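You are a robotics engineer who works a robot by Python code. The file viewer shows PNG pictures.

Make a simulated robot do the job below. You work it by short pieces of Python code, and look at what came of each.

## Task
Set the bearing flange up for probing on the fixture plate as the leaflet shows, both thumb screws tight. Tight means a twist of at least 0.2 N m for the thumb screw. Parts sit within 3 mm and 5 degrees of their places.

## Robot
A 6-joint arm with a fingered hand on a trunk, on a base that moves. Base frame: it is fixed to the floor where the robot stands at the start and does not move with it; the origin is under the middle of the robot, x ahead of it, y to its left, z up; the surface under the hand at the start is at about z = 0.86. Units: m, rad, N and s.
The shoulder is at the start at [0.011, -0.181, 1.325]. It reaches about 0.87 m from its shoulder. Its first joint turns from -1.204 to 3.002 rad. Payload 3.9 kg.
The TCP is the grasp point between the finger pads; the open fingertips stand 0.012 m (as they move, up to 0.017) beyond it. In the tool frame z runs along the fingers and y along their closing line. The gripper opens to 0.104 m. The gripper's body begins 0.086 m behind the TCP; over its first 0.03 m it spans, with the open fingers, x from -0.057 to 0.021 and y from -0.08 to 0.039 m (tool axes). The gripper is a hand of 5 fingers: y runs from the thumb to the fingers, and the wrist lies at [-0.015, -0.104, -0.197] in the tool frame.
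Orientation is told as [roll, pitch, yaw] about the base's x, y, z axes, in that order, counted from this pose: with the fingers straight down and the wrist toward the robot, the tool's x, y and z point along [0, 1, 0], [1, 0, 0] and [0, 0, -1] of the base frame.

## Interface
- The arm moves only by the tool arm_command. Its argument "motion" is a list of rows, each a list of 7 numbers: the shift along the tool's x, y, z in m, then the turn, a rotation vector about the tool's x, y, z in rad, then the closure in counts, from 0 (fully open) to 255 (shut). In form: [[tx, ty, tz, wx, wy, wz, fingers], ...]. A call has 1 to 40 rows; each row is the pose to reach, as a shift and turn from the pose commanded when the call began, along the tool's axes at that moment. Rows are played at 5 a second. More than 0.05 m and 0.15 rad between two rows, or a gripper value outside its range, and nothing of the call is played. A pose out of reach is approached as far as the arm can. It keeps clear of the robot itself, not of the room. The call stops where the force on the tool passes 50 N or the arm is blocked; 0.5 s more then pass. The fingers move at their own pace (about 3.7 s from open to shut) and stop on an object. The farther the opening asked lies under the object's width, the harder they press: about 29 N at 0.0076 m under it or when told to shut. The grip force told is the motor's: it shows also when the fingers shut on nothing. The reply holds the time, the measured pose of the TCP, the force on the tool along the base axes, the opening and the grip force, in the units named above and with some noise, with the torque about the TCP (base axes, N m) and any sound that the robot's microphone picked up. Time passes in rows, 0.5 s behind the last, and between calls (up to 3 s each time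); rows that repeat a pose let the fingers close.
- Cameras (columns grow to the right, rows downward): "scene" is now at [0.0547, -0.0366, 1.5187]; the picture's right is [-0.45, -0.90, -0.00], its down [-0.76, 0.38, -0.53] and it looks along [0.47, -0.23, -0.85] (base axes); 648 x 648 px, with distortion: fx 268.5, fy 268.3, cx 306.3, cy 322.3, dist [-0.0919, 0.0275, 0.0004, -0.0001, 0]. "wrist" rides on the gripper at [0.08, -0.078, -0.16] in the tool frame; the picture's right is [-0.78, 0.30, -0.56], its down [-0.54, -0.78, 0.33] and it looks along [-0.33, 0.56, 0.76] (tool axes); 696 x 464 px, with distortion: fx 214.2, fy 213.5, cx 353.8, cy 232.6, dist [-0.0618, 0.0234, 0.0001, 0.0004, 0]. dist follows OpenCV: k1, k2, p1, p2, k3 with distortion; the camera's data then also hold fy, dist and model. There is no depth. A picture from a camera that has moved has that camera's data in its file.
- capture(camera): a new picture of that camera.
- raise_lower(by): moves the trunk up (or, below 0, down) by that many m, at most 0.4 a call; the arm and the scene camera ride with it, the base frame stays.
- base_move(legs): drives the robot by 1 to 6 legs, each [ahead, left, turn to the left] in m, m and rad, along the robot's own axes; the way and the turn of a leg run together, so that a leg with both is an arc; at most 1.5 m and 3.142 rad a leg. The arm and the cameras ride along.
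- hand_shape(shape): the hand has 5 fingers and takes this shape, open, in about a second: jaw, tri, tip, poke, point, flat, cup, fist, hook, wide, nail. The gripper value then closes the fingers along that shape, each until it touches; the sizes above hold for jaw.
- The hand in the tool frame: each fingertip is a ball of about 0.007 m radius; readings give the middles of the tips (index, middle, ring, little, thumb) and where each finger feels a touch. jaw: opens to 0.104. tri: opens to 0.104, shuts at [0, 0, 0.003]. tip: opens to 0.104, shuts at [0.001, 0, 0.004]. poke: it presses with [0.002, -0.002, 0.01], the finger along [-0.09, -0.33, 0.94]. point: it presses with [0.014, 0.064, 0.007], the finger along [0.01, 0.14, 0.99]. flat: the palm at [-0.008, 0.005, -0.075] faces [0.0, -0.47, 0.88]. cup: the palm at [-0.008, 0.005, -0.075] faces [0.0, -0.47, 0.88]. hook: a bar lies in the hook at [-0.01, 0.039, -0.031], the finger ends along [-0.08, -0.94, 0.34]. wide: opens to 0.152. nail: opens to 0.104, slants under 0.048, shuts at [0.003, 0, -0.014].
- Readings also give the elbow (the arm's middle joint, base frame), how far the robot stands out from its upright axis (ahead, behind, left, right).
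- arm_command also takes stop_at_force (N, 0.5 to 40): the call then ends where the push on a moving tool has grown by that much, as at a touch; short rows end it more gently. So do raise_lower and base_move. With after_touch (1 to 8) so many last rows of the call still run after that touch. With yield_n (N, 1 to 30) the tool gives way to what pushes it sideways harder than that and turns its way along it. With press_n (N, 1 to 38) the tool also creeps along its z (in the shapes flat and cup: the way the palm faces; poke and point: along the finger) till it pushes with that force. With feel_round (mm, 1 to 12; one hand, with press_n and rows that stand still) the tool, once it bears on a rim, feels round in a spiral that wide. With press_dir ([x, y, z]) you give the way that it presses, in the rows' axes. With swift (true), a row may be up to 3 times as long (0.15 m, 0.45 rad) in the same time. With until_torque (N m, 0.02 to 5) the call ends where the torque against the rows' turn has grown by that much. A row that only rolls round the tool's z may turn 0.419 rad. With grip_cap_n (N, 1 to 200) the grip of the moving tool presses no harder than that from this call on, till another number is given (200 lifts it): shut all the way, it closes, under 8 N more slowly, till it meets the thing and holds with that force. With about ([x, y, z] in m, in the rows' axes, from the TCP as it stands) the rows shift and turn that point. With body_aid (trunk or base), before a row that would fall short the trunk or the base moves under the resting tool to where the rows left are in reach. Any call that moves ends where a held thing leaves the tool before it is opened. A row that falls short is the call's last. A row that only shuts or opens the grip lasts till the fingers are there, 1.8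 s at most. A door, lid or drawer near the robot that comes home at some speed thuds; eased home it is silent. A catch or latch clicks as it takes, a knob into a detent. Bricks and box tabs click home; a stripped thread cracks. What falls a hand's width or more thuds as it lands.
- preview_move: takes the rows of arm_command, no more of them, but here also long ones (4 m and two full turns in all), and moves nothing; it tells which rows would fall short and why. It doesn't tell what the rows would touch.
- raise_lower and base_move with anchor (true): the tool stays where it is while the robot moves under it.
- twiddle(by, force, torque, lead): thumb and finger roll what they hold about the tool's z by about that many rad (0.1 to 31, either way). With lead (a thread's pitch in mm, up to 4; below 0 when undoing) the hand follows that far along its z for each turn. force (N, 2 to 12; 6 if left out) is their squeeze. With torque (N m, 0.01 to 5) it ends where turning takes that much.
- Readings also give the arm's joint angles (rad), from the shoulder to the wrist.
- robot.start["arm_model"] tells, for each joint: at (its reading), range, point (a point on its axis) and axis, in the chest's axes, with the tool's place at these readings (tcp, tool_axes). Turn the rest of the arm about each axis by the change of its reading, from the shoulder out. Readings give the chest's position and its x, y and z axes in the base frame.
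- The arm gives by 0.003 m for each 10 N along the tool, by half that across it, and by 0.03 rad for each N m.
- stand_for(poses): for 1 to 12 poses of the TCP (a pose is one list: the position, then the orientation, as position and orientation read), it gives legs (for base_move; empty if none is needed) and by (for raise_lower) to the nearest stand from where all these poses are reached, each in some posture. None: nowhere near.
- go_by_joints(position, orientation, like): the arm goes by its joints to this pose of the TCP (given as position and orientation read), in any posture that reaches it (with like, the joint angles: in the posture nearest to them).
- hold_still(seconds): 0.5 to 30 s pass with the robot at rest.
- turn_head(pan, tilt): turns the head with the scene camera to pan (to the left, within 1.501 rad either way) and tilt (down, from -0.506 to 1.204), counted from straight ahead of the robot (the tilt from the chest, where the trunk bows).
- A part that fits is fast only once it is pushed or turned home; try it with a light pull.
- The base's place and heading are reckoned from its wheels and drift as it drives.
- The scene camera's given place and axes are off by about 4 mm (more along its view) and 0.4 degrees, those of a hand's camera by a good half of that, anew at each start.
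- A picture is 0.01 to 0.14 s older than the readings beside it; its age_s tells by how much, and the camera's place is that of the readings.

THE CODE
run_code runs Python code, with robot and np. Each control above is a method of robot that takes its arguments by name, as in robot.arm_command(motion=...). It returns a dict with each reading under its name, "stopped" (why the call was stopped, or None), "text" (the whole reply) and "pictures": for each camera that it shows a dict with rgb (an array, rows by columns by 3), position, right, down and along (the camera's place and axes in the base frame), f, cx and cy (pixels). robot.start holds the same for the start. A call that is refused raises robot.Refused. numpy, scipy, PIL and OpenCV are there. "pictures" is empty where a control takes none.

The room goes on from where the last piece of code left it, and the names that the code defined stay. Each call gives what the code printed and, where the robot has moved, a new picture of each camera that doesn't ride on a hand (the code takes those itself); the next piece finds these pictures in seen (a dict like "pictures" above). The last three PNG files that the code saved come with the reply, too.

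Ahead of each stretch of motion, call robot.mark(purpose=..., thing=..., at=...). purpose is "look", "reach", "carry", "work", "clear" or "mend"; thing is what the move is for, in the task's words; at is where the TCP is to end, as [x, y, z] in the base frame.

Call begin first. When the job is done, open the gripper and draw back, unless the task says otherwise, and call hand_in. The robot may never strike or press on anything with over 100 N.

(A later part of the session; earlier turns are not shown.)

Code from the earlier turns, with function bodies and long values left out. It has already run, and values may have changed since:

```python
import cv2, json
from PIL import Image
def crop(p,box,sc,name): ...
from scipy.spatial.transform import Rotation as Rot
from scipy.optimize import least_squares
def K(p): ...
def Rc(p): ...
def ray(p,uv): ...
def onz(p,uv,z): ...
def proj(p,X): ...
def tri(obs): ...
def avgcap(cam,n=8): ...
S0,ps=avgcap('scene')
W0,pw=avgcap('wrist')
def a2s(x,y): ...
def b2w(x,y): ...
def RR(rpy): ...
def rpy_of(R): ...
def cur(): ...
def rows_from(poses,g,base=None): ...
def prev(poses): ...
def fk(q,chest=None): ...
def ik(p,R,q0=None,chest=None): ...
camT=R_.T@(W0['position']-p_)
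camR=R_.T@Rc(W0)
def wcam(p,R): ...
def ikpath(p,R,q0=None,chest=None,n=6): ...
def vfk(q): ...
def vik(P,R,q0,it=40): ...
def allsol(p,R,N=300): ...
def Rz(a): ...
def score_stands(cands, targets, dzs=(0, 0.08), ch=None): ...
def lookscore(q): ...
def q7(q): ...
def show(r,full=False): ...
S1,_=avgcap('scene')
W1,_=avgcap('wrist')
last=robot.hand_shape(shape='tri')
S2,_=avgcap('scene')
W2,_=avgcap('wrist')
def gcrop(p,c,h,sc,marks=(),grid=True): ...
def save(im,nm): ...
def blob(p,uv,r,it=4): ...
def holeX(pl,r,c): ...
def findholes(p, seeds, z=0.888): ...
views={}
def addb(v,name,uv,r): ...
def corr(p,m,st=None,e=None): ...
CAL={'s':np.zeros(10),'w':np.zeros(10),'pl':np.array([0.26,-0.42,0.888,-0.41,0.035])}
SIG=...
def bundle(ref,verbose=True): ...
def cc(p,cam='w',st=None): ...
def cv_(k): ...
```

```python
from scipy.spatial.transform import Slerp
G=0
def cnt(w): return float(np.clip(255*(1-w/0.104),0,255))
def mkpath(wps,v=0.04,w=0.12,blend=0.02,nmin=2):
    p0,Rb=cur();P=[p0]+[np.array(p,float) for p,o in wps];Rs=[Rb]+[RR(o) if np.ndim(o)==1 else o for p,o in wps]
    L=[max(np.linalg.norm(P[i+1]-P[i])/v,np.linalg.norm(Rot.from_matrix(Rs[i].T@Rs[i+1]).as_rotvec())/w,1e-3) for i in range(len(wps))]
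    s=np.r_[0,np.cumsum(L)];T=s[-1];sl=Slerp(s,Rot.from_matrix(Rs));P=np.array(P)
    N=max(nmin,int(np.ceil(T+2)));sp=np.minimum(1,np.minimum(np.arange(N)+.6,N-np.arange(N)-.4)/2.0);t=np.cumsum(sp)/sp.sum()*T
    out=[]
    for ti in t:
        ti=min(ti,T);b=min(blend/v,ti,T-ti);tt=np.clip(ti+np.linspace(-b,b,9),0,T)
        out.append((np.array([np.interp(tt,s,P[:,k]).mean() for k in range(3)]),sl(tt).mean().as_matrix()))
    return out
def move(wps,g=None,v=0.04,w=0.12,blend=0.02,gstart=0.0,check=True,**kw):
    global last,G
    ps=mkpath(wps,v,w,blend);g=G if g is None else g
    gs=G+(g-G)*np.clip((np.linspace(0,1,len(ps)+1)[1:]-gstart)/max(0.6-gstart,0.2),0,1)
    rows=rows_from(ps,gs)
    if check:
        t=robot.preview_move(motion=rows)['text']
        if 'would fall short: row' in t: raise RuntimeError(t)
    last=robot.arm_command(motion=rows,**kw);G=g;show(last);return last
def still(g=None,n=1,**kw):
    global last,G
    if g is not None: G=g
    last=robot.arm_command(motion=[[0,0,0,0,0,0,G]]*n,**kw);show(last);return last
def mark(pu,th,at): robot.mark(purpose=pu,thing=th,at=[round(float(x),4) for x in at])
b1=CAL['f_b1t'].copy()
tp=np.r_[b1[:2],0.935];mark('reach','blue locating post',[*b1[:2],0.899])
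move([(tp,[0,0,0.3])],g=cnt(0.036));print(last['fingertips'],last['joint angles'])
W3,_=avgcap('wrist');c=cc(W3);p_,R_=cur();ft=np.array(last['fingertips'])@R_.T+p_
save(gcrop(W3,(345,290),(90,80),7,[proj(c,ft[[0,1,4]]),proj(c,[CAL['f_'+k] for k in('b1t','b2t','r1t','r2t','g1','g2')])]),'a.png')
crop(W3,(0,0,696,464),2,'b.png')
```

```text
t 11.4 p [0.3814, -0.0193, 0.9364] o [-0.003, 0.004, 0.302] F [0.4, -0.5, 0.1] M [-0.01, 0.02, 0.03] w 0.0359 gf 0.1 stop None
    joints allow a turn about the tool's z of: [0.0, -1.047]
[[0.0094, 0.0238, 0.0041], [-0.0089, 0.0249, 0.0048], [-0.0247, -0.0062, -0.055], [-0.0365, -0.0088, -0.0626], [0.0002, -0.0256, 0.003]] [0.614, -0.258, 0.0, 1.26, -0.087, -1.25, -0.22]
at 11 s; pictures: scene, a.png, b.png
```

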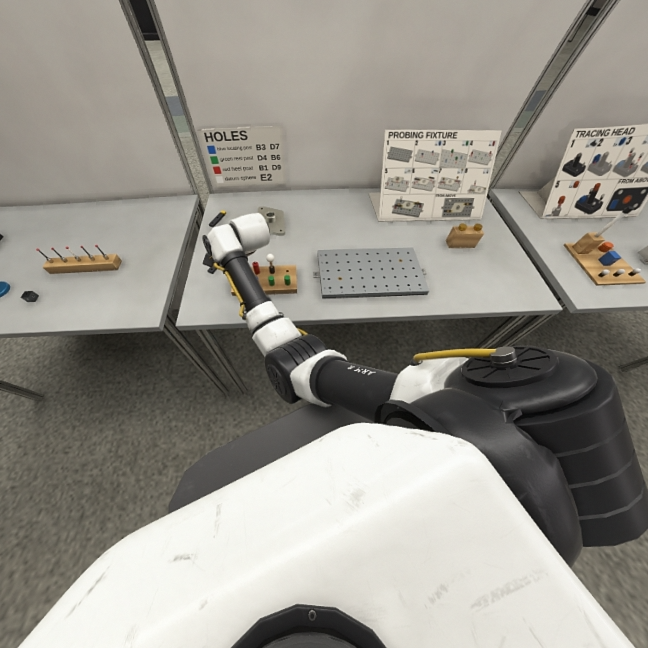

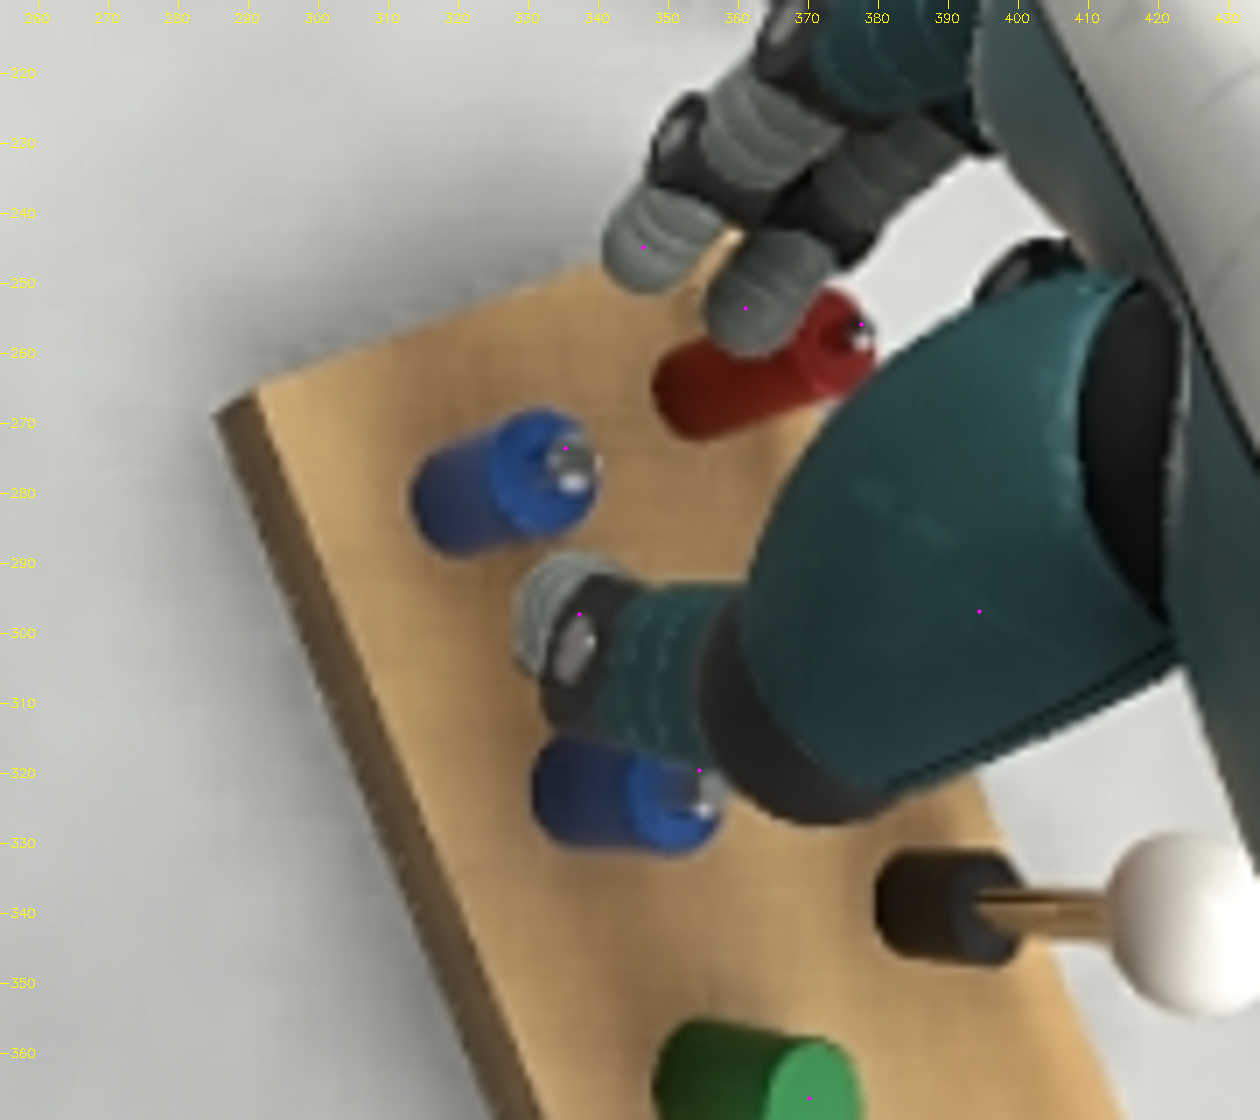

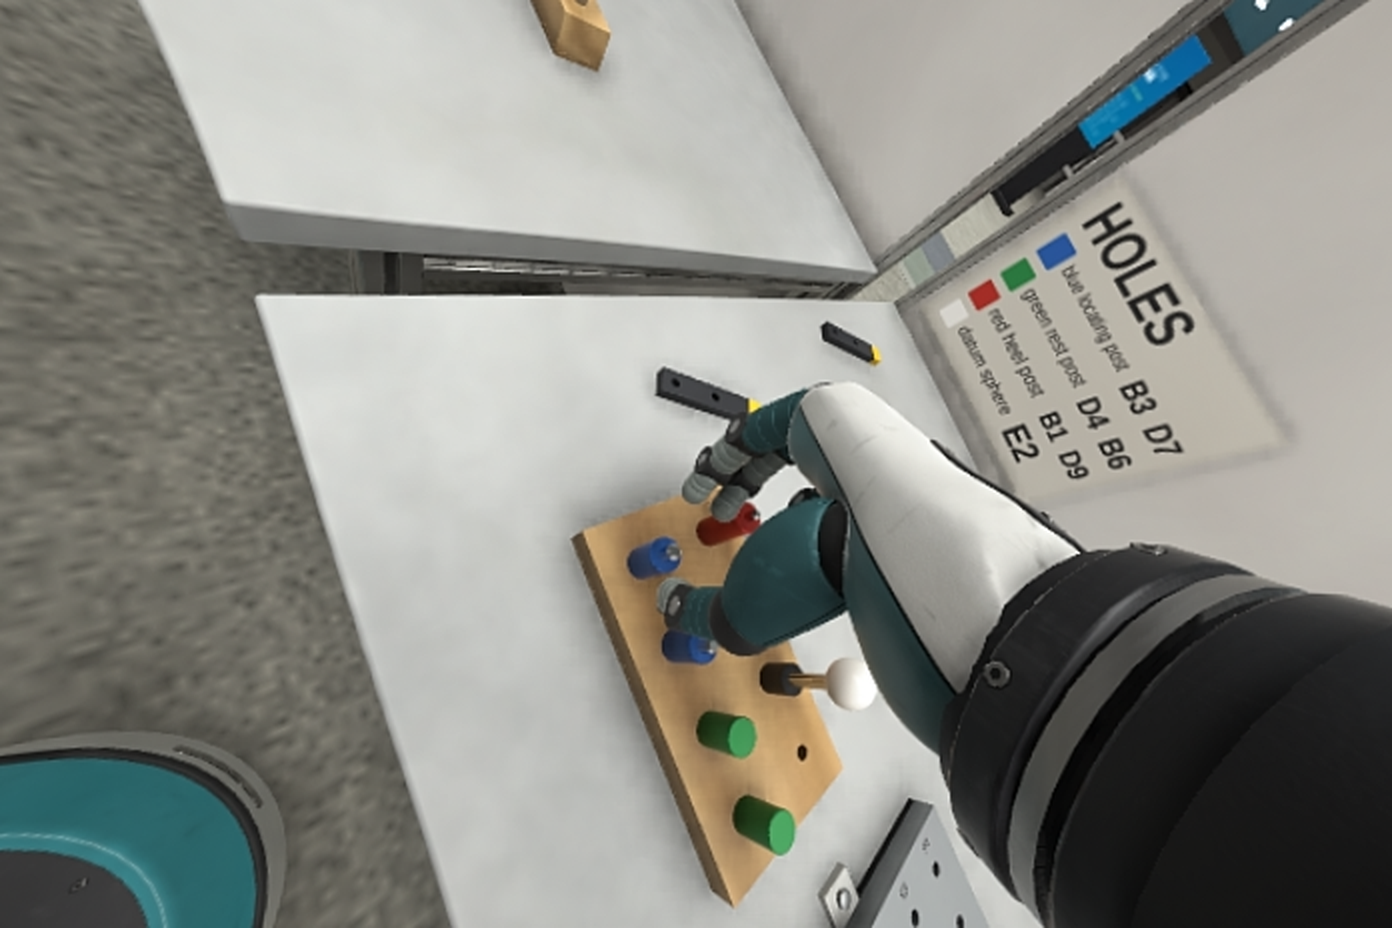

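```python
def autoholes(p,cam,st=None,skip=()):
    c=cc(p,cam,st);out={};pr={}
    for r in range(5):
        for k in range(9):
            if (r,k) in skip: continue
            X=holeX(CAL['pl'],r,k);d=X-c['position']
            if d@c['along']/np.linalg.norm(d)<0.4: continue
            uv=proj(c,X);rad=np.linalg.norm(proj(c,X+0.0035*np.array([[1,0,0],[0,1,0],[.7,.7,0],[.7,-.7,0]]))-uv,axis=1).max()+1.3
            b=blob(p,uv,rad)
            if b is not None and np.linalg.norm(b-uv)<5: out[(r,k)]=b;pr[(r,k)]=b-uv
    if len(out)>2:
        m=np.median(list(pr.values()),0);out={k:v for k,v in out.items() if np.linalg.norm(pr[k]-m)<1.0}
    return out
ST=1;filled=set()
def addview(k,p,cam='w'):
    views[k]=dict(p=p,cam=cam,st=ST,h=autoholes(p,cam,skip=filled),f={});print(k,len(views[k]['h']),'holes')
addview('W3',W3);addb('W3','rh',b2w(802,752),5)
views['W3']['f'].update(g1=b2w(741.5,736),g2=b2w(781.5,834))
for v in views.values():
    for k in('b1t','b2t','r1t','r2t'): v['f'].pop(k,None)
S3,_=avgcap('scene');addview('S3',S3,'s')
bundle(1)
from skimage import measure
```

```text
W3 1 holes
S3 45 holes
s [-0.0011  0.0011  0.0048 -0.0026 -0.0023  0.0011 -0.0007 -0.0385 -0.9836  0.0002] +- [0.0021 0.0023 0.0034 0.003  0.003  0.0024 0.0027 0.8204 0.8992 0.0025]
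w [ 0.0015  0.0002 -0.0004 -0.0013 -0.002   0.0006 -0.0009 -0.8465 -0.7764  0.0007] +- [0.0022 0.0021 0.0028 0.0028 0.0022 0.0022 0.0026 0.5631 0.6628 0.0015]
pl [ 0.2581 -0.4141  0.88   -0.4098  0.0349] +- [0.003  0.0029 0.0031 0.0029 0.0001]
st0 [-0.0018  0.0023  0.0003  0.0018] +- [0.001  0.0009 0.0005 0.0011]
f_fh1 [ 0.7231 -0.2177  0.8702] +- [0.0041 0.0034 0.0036]
f_fh2 [ 0.5669 -0.233   0.871 ] +- [0.0035 0.003  0.0033]
f_g1 [ 0.3428 -0.108   0.9066] +- [0.0028 0.0025 0.0033]
f_g2 [ 0.3226 -0.1516  0.9079] +- [0.0028 0.0025 0.0031]
f_rh [ 0.369  -0.1713  0.8803] +- [0.0029 0.0025 0.0031]
S0 50 rms 0.06 [ 0.0001 -0.0001 -0.     -0.0001 -0.0001 -0.    ]
S1 35 rms 0.06 [-0.      0.      0.     -0.0001 -0.     -0.0001]
W0 19 rms 0.06 [ 0.0001 -0.      0.0001 -0.0001 -0.0002 -0.    ]
W2 17 rms 0.09 [-0.0001 -0.0002  0.     -0.0004  0.0002 -0.0002]
W1 2 rms 0.12 [-0.0001  0.0001 -0.0001  0.0002  0.0003 -0.0001]
S2 45 rms 0.08 [-0.      0.     -0.      0.0001  0.0001  0.0001]
W3 4 rms 0.09 [ 0.0002  0.0001 -0.0001  0.0003 -0.0002  0.0003]
S3 45 rms 0.08 [-0.      0.     -0.      0.0001  0.0001  0.0001]
Traceback (most recent call last):
  File "code14", line 24, in <module>
    from skimage import measure
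ModuleNotFoundError: No module named 'skimage'
at 11 s; pictures: none, as the robot has not moved
```

```python
from scipy.ndimage import map_coordinates,gaussian_filter
from scipy.spatial import ConvexHull
TH=np.linspace(0,2*np.pi,48,endpoint=False)
def circ(c,r,ax=(0,0,1)):
    ax=np.array(ax,float);ax/=np.linalg.norm(ax);e1=np.cross(ax,[0,1,0.01]);e1/=np.linalg.norm(e1);e2=np.cross(ax,e1)
    return np.array(c)+r*(np.outer(np.cos(TH),e1)+np.outer(np.sin(TH),e2))
def hull(c,X):
    uv=proj(c,X);h=ConvexHull(uv);return uv[h.vertices],h.equations
def cylpts(b,t,r): a=np.array(t)-b;return np.r_[circ(b,r,a),circ(t,r,a)]
def edgepts(c,X,win=2.5,colour=None,step=1.0):
    V,E=hull(c,X);Vn=np.roll(V,-1,0);L=np.linalg.norm(Vn-V,axis=1);s=np.r_[0,np.cumsum(L)];out=[]
    img=c['rgbf'];Y=img@[0.3,0.59,0.11]
    for si in np.arange(0,s[-1],step):
        i=np.searchsorted(s,si,'right')-1;d=(Vn[i]-V[i])/L[i];P=V[i]+d*(si-s[i]);nr=np.array([d[1],-d[0]])
        t=np.arange(-win-1.5,win+1.51,0.25);Q=P+t[:,None]*nr
        if Q.min()<0 or Q[:,0].max()>img.shape[1]-1 or Q[:,1].max()>img.shape[0]-1: continue
        y=map_coordinates(Y,[Q[:,1],Q[:,0]],order=1);col=np.array([map_coordinates(img[...,k],[Q[:,1],Q[:,0]],order=1) for k in range(3)]).T
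        g=np.abs(gaussian_filter(y,2,order=1));g[:6]=0;g[-6:]=0;j=g.argmax()
        if g[j]<3 or j<=6 or j>=len(t)-7: continue
        if colour is not None and not(colour(col[j-6]) and not colour(col[j+6])): continue
        dj=0.5*(g[j-1]-g[j+1])/(g[j-1]-2*g[j]+g[j+1]);out.append(P+nr*(t[j]+0.25*dj))
    return np.array(out).reshape(-1,2)
COL={'b':lambda c:c[2]>c[0]*1.25 and c[2]>c[1]*1.1,'g':lambda c:c[1]>c[0]*1.15 and c[1]>c[2]*1.25,'r':lambda c:c[0]>c[1]*1.9,'k':lambda c:c.max()<70}
def fitsil(cams,model,x0,colour=None,prior=None,wins=(3,1.5,1.5)):
    x=np.array(x0,float)
    for w in wins:
        E=[edgepts(c,model(x),w,colour) for c in cams]
        def res(x):
            r=[(e@hull(c,model(x))[1][:,:2].T+hull(c,model(x))[1][:,2]).max(1)/0.3 for c,e in zip(cams,E) if len(e)]
            if prior is not None: r.append(3*(x-x0)/prior)
            return np.concatenate(r)
        r=least_squares(res,x,loss='soft_l1',x_scale=0.001,diff_step=None);x=r.x
    return x,E,np.sqrt(np.median(r.fun**2))*0.3
posts={}
ini={'b1':(0.3828,-0.020),'b2':(0.3636,-0.0645),'g1':(0.3436,-0.1072),'g2':(0.3242,-0.1515),'r1':(0.428,-0.040),'r2':(0.409,-0.084)}
cams=[cv_(k) for k in('S0','W1','W2','W3')];mk=[]
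for k,xy in ini.items():
    md=lambda x:cylpts([x[0],x[1],x[2]],[x[0],x[1],x[3]],x[4])
    x,E,e=fitsil([c for i,c in enumerate(cams) if i!=1 or k[0]=='r'],md,[*xy,0.879,0.915 if k[0]=='r' else 0.905,0.0085],COL[k[0]]);posts[k]=x;print(k,x,[len(a) for a in E],e.round(2));mk.append(hull(cams[3],md(x))[0])
save(gcrop(W3,(360,340),(80,100),6,mk),'a.png')
def tcp_from(c): R=Rc(c)@camR.T;R=Rot.from_matrix(R).as_matrix();return c['position']-R@camT,R
print(tcp_from(W3)[0],rpy_of(tcp_from(W3)[1]),tcp_from(W2)[0],rpy_of(tcp_from(W2)[1]),tcp_from(W1)[0],rpy_of(tcp_from(W1)[1]))
```

```text
b1 [ 0.379  -0.0194  0.8826  0.911   0.0084] [19, 25, 50] 0.19
b2 [ 0.361  -0.063   0.8822  0.9088  0.0088] [17, 30, 41] 0.15
g1 [ 0.3422 -0.1072  0.8807  0.9084  0.0087] [31, 38, 87] 0.19
g2 [ 0.3233 -0.151   0.8806  0.9081  0.0087] [28, 45, 94] 0.14
r1 [ 0.4267 -0.039   0.8797  0.9186  0.009 ] [35, 146, 52, 52] 0.22
r2 [ 0.4078 -0.0832  0.8792  0.9184  0.0088] [30, 60, 52, 0] 0.11
[ 0.3816 -0.0202  0.9371] [-0.0028  0.0041  0.3006] [ 0.3739 -0.0655  1.0512] [-0.0002  0.001   0.1972] [ 0.6111 -0.1308  1.0509] [-0.001   0.0006  0.196 ]
at 11 s; pictures: a.png
```

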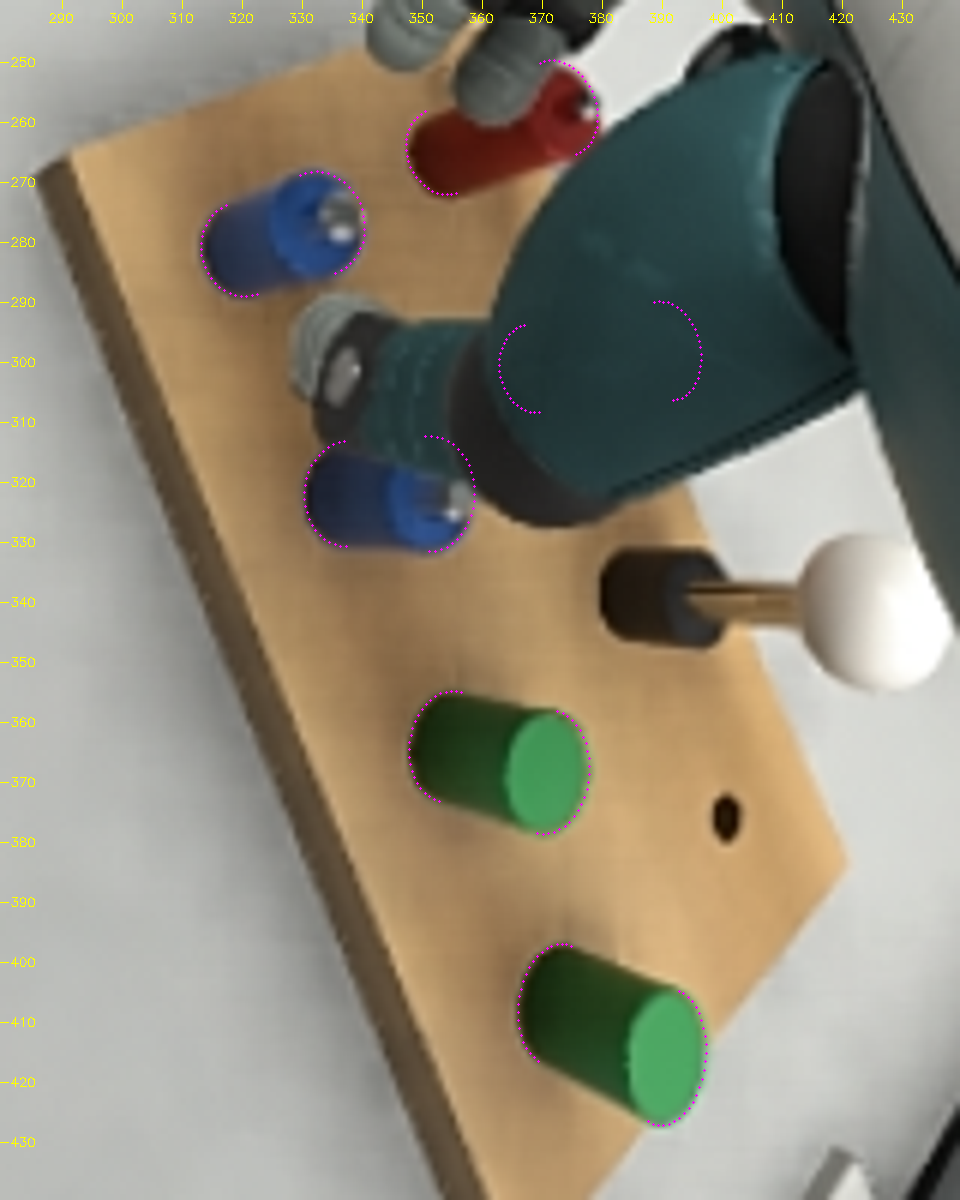

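```python
camT=np.array([0.080,-0.078,-0.160])
def cur(): return tcp_from(robot.capture(camera='wrist')['pictures']['wrist'])
ZR=0.8803
for k in ini:
    H=0.0385 if k[0]=='r' else 0.028
    md=lambda x:cylpts([x[0],x[1],ZR],[x[0],x[1],ZR+H],0.0088)
    x,E,e=fitsil(cams[2:],md,posts[k][:2],COL[k[0]]);posts[k]=x;print(k,x,e.round(2))
o=[0,0,0.3];tp=np.r_[posts['b1'],0.902]-RR(o)@[0.0002,0.0008,0]
move([(tp+[0,0,0.018],o),(tp,o)],v=0.02,blend=0.005)
print(tp,cur()[0])
```

```text
b1 [ 0.3801 -0.0198] 0.27
b2 [ 0.3614 -0.0635] 0.22
g1 [ 0.3423 -0.1072] 0.23
g2 [ 0.3233 -0.151 ] 0.2
r1 [ 0.4261 -0.0395] 0.22
r2 [ 0.4075 -0.083 ] 0.12
t 12.6 p [0.3811, -0.0186, 0.9044] o [0.007, -0.003, 0.302] F [0.5, -0.4, 0.5] M [-0.02, 0.01, 0.0] w 0.0363 gf 0.2 stop None
    joints allow a turn about the tool's z of: [0.0, -1.047]
[ 0.3794 -0.0203  0.902 ] [ 0.381  -0.0186  0.904 ]
at 13 s; pictures: scene
```

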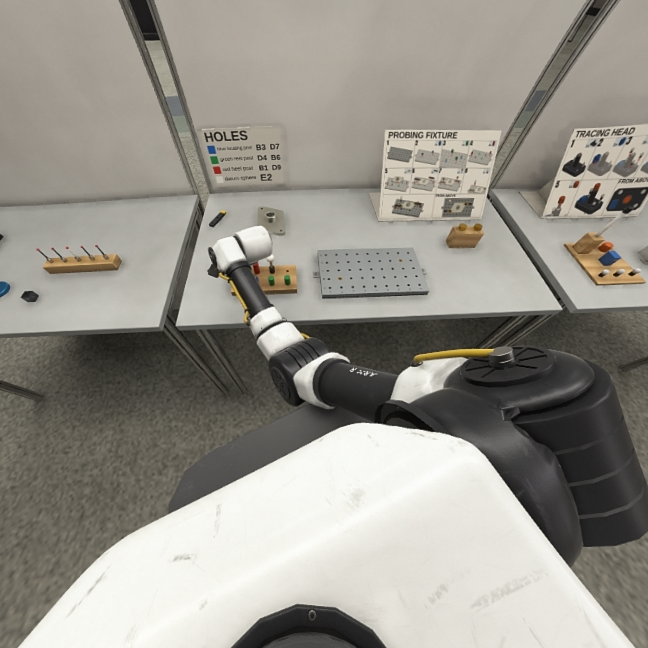

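```python
def look(marks=(),c=(345,280),h=(60,55),sc=10,name='a.png',n=6):
    global Wl,Cl
    Wl,_=avgcap('wrist',n);Cl=cc(Wl);p_,R_=tcp_from(Wl);ft=np.array(last['fingertips'])@R_.T+p_
    print('tcp',p_,rpy_of(R_))
    save(gcrop(Wl,c,h,sc,[proj(Cl,ft[[0,1,4]])]+[proj(Cl,m) for m in marks]),name)
look([cylpts([*posts['b1'],ZR],[*posts['b1'],ZR+.028],.009)])
```

```text
tcp [ 0.381  -0.0186  0.904 ] [ 0.0047 -0.0018  0.2996]
at 13 s; pictures: a.png
```

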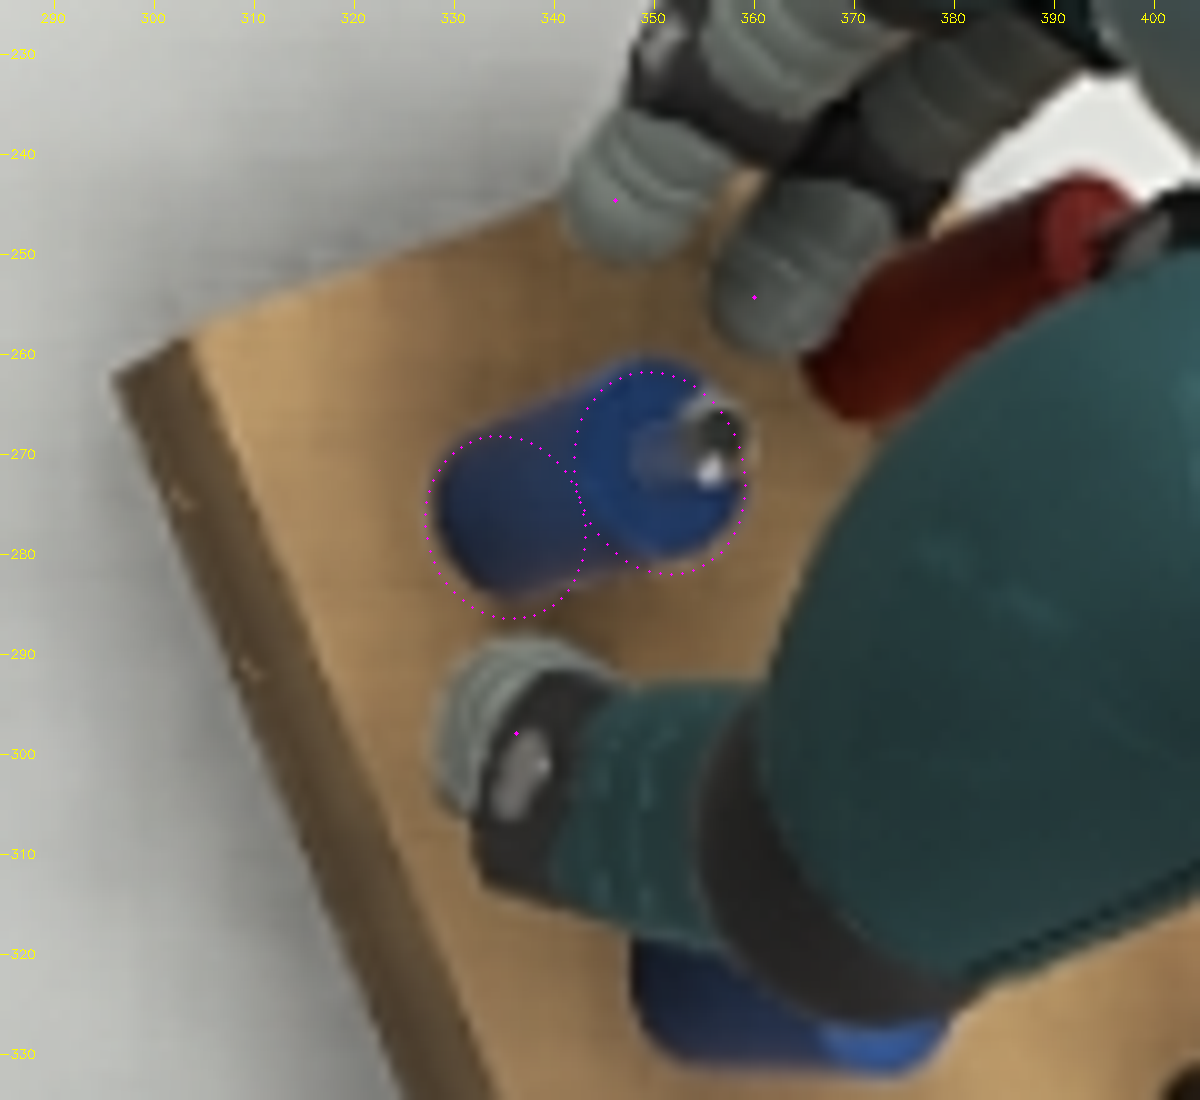

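```python
def post_now(k,c=None):
    H=0.0385 if k[0]=='r' else 0.028
    md=lambda x:cylpts([x[0],x[1],ZR],[x[0],x[1],ZR+H],0.0088)
    x,E,e=fitsil([c or Cl],md,posts[k][:2],COL[k[0]],wins=(4,2,1.5));print(k,x,len(E[0]),e.round(2));return x
x=post_now('b1');p_,R_=cur();d=R_.T@(np.r_[x,0.902]-p_)-[0.0002,0.0008,0];print(d)
def cmd(rows,**kw):
    global last,G
    last=robot.arm_command(motion=[[float(v) for v in r] for r in rows],**kw);G=rows[-1][6];show(last);return last
assert np.abs(d).max()<0.004
cmd([[*d,0,0,0,cnt(0.028)],[*d,0,0,0,cnt(0.02)],[*d,0,0,0,255],[*d,0,0,0,255]],grip_cap_n=14)
print(last['fingertips'])
look()
```

```text
b1 [ 0.3815 -0.0194] 56 0.16
[-0.0011 -0.0005  0.002 ]
t 15.5 p [0.3816, -0.0209, 0.9013] o [0.006, -0.003, 0.302] F [0.1, -2.9, 0.6] M [-0.05, -0.05, 0.03] w 0.0102 gf 13.5 stop None
    mean force: [0.26, -0.95, 0.31]
    touch: [[0.0078, 0.0078, 0.0028], [-0.0048, 0.0024, 0.0069], -, -, [0.0016, -0.0083, 0.0026]]
    joints allow a turn about the tool's z of: [0.0, -1.047]
[[0.009, 0.0129, 0.0039], [-0.009, 0.0041, 0.0025], [-0.025, -0.007, -0.063], [-0.0359, -0.0068, -0.068], [0.0015, -0.0144, 0.0014]]
tcp [ 0.3797 -0.0203  0.9014] [ 0.005  -0.0021  0.3   ]
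at 15 s; pictures: scene, a.png
```

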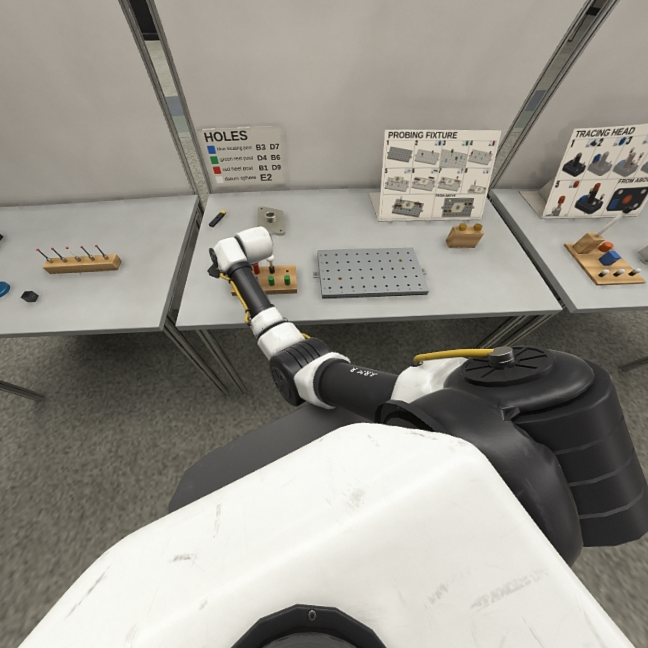

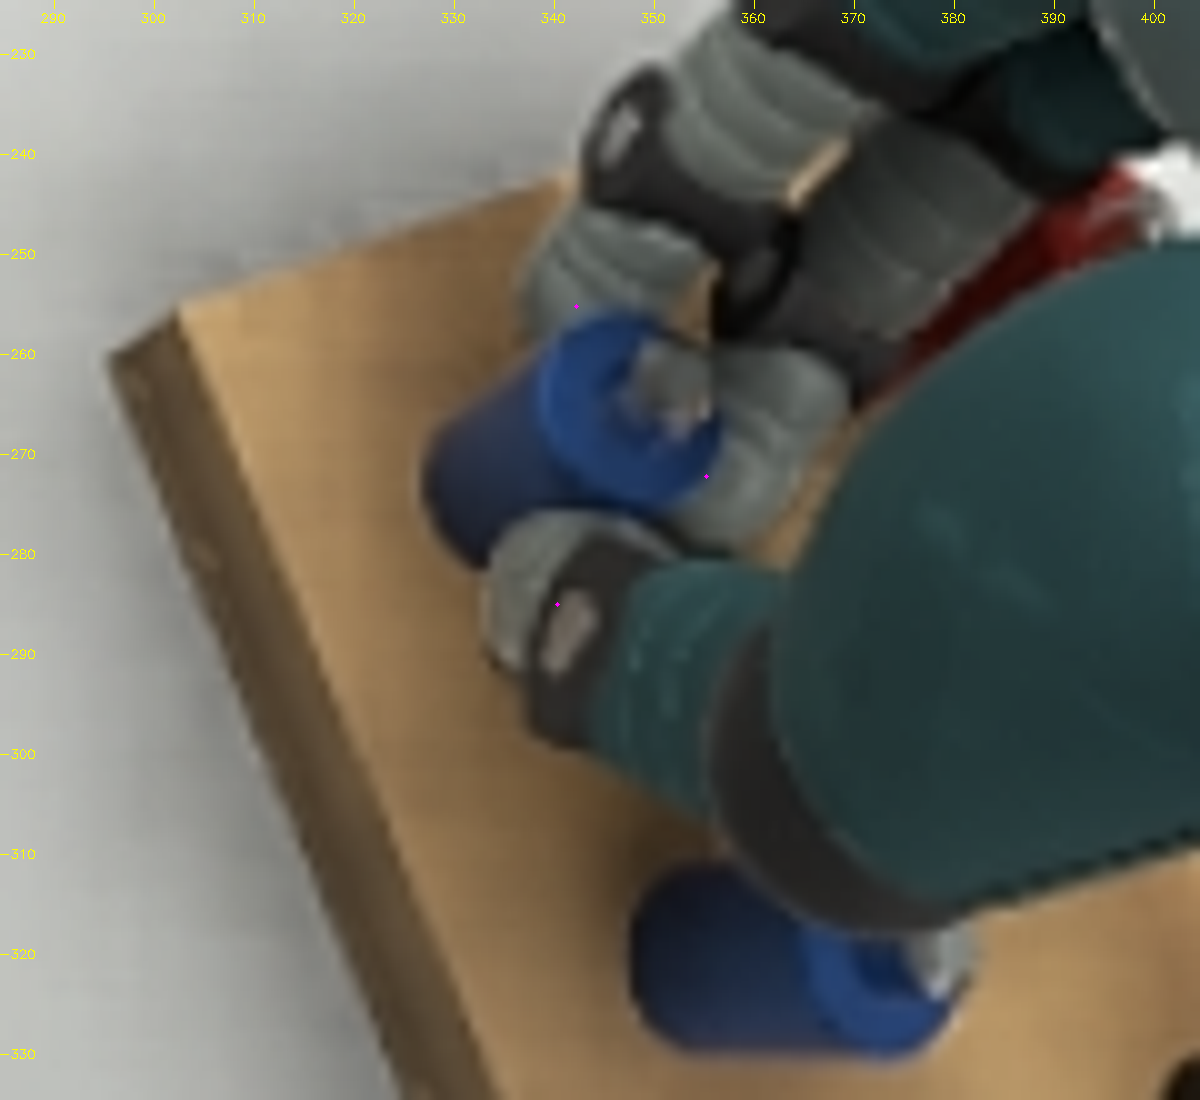

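```python
mark('mend','blue locating post',cur()[0])
still(cnt(0.026),1)
look();x=post_now('b1');p_,R_=cur();print(R_.T@(np.r_[x,0.902]-p_),last['fingertips'])
```

```text
t 16.8 p [0.3805, -0.0193, 0.9014] o [0.006, -0.002, 0.302] F [-0.4, -0.2, 0.5] M [0.02, 0.05, 0.01] w 0.0275 gf 0.1 stop None
    mean force: [0.17, -1.14, 0.07]
    joints allow a turn about the tool's z of: [0.0, -1.047]
tcp [ 0.3815 -0.0213  0.9004] [ 0.0043 -0.0016  0.3001]
b1 [ 0.382  -0.0203] 43 0.16
[ 0.0009  0.0008 -0.0016] [[0.0088, 0.0195, 0.0041], [-0.0092, 0.0196, 0.0033], [-0.0247, -0.0062, -0.0563], [-0.0354, -0.0076, -0.0628], [-0.0001, -0.0206, 0.0032]]
at 17 s; pictures: scene, a.png
```

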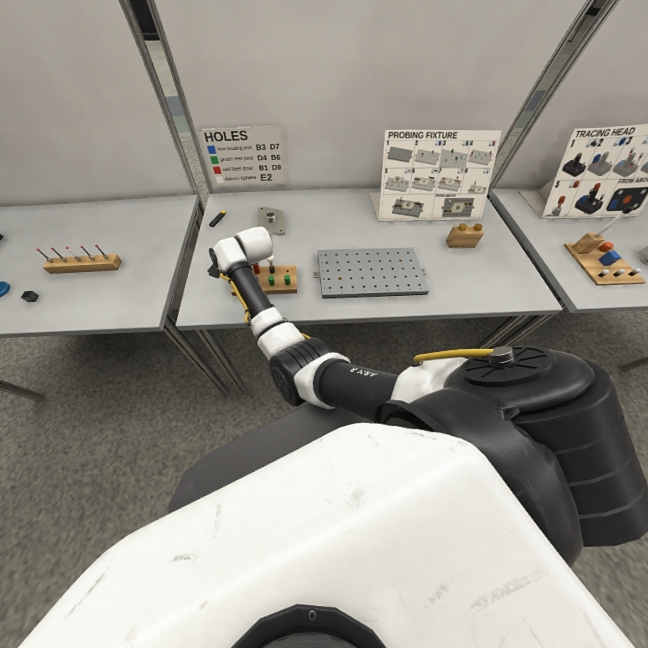

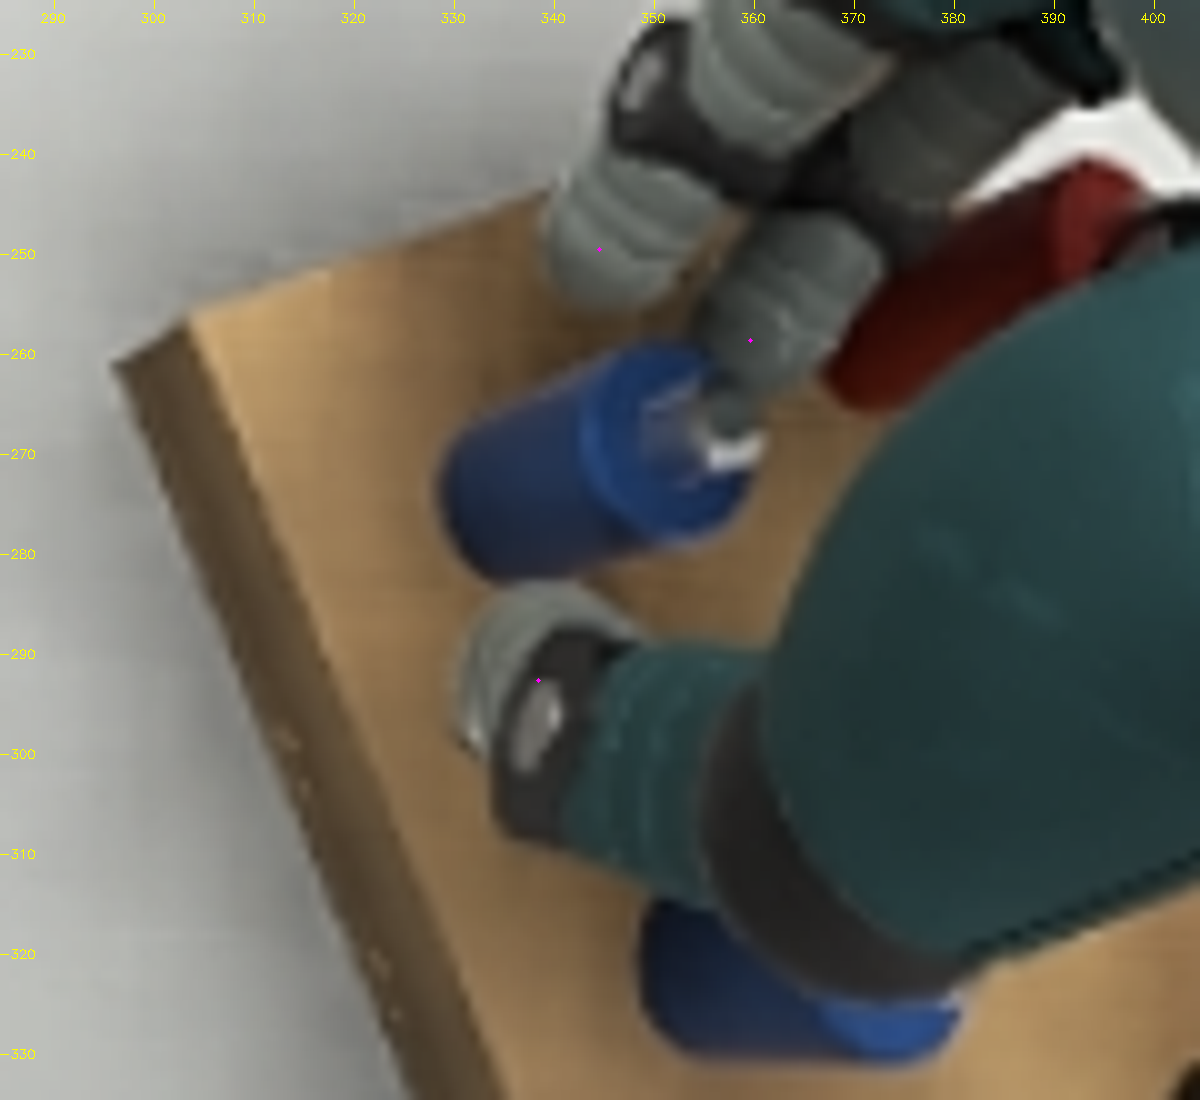

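```python
d=[0.0008,0,0]
cmd([[*d,0,0,0,cnt(0.02)],[*d,0,0,0,cnt(0.0095)],[*d,0,0,0,cnt(0.0095)]],grip_cap_n=20)
print(last['fingertips'])
look()
```

```text
t 18.4 p [0.3804, -0.0196, 0.9018] o [0.005, -0.002, 0.301] F [-0.4, -0.8, 0.3] M [0.0, 0.04, -0.05] w 0.0155 gf 13.7 stop None
    mean force: [-1.33, -0.46, 0.31]
    touch: [[0.0059, 0.0102, 0.0031], [-0.0054, 0.0088, 0.0028], -, -, [-0.0001, -0.0064, 0.0025]]
    joints allow a turn about the tool's z of: [0.0, -1.047]
[[0.0096, 0.0146, 0.0024], [-0.009, 0.013, 0.003], [-0.0251, -0.0074, -0.0637], [-0.0364, -0.0069, -0.069], [0.0013, -0.0109, 0.0019]]
tcp [ 0.3813 -0.0216  0.9008] [ 0.0031 -0.0018  0.2994]
at 18 s; pictures: scene, a.png
```

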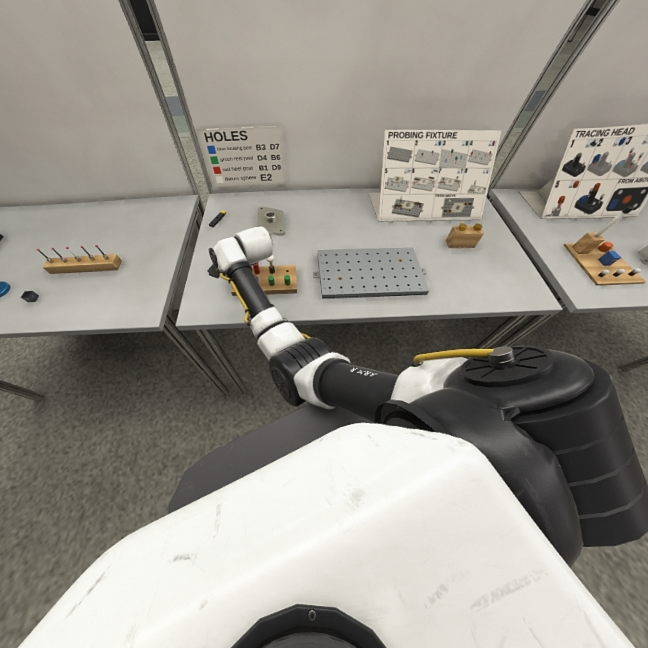

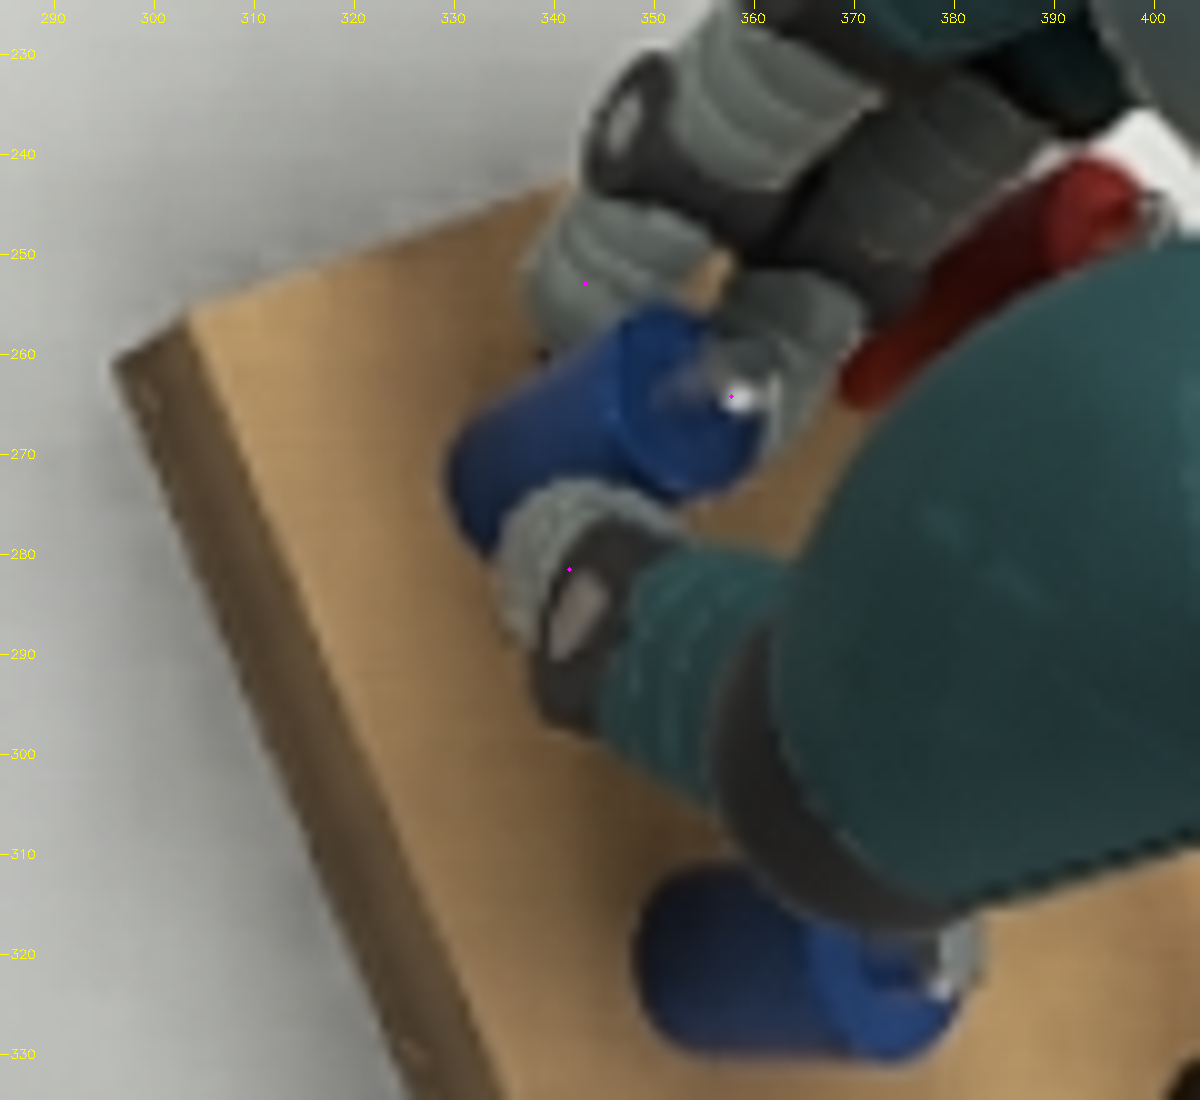

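```python
CMD=[np.array([0.3808,-0.0205,0.9011]),RR([0.0042,-0.002,0.3005])]
def meas():
    p1,R1=tcp_from(robot.capture(camera='wrist')['pictures']['wrist']);p2,R2=np.array(last['position']),RR(last['orientation'])
    return (p1+p2)/2,Rot.from_matrix([R1,R2]).mean().as_matrix()
def cur(): return CMD[0].copy(),CMD[1].copy()
def fuse(gain):
    p,R=meas();e=p-CMD[0];er=Rot.from_matrix(R@CMD[1].T).as_rotvec()
    print('    meas-cmd mm',(e*1000).round(1),'mrad',(er*1000).round(1))
    CMD[0]=CMD[0]+gain*e;CMD[1]=Rot.from_rotvec(gain*er).as_matrix()@CMD[1]
def show(r,full=False):
    if full: print(r['text']);return
    print('t',r['time'],'p',r['position'],'o',r['orientation'],'F',r['wrist_force'],'M',r['moment'],'w',r['grip_width'],'gf',r['grip_force'],'stop',r['stopped'])
    known=('time','position','orientation','wrist_force','moment','grip_width','grip_force','shape','fingertips','joint angles','elbow','trunk travel','robot x','stands out','chest','head pan','joints allow')
    for l in r['text'].split('\n'):
        if not l.startswith(known): print('   ',l)
def cmd(rows,**kw):
    global last,G
    rows=[[float(v) for v in r] for r in rows]
    last=robot.arm_command(motion=rows,**kw);G=rows[-1][6];show(last)
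    CMD[0]=CMD[0]+CMD[1]@rows[-1][:3];CMD[1]=CMD[1]@Rot.from_rotvec(rows[-1][3:6]).as_matrix()
    fuse(1.0 if (last['stopped'] or 'press_n' in kw or 'yield_n' in kw) else 0.25)
    return last
def move(wps,g=None,v=0.04,w=0.12,blend=0.02,gstart=0.0,check=True,**kw):
    ps=mkpath(wps,v,w,blend);g=G if g is None else g
    gs=G+(g-G)*np.clip((np.linspace(0,1,len(ps)+1)[1:]-gstart)/max(0.6-gstart,0.2),0,1)
    rows=rows_from(ps,gs)
    if check:
        t=robot.preview_move(motion=rows)['text']
        if 'would fall short: row' in t: raise RuntimeError(t)
    return cmd(rows,**kw)
def still(g=None,n=1,**kw): return cmd([[0,0,0,0,0,0,G if g is None else g]]*n,**kw)
def H(nm): return holeX(CAL['pl'],'ABCDE'.index(nm[0]),int(nm[1])-1)
p_,R_=cur();tp=H('B3')+[0,0,0.06]
mark('carry','blue locating post',H('B3')+[0,0,0.021])
move([(p_+R_@[0,0.0015,-0.02],R_)],v=0.008)
look(n=3)
```

```text
t 19.8 p [0.3817, -0.02, 0.9206] o [0.008, -0.001, 0.301] F [-0.6, 0.0, -0.8] M [0.01, -0.01, -0.02] w 0.0148 gf 14.0 stop None
    touch: [[0.006, 0.0093, 0.0025], [-0.0053, 0.0096, 0.0033], -, -, [-0.0002, -0.0059, 0.0024]]
    meas-cmd mm [-0.4 -0.2 -1.1] mrad [ 1.9  1.3 -0.2]
tcp [ 0.382  -0.0207  0.9194] [ 0.0049 -0.0017  0.2996]
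at 20 s; pictures: scene, a.png
```

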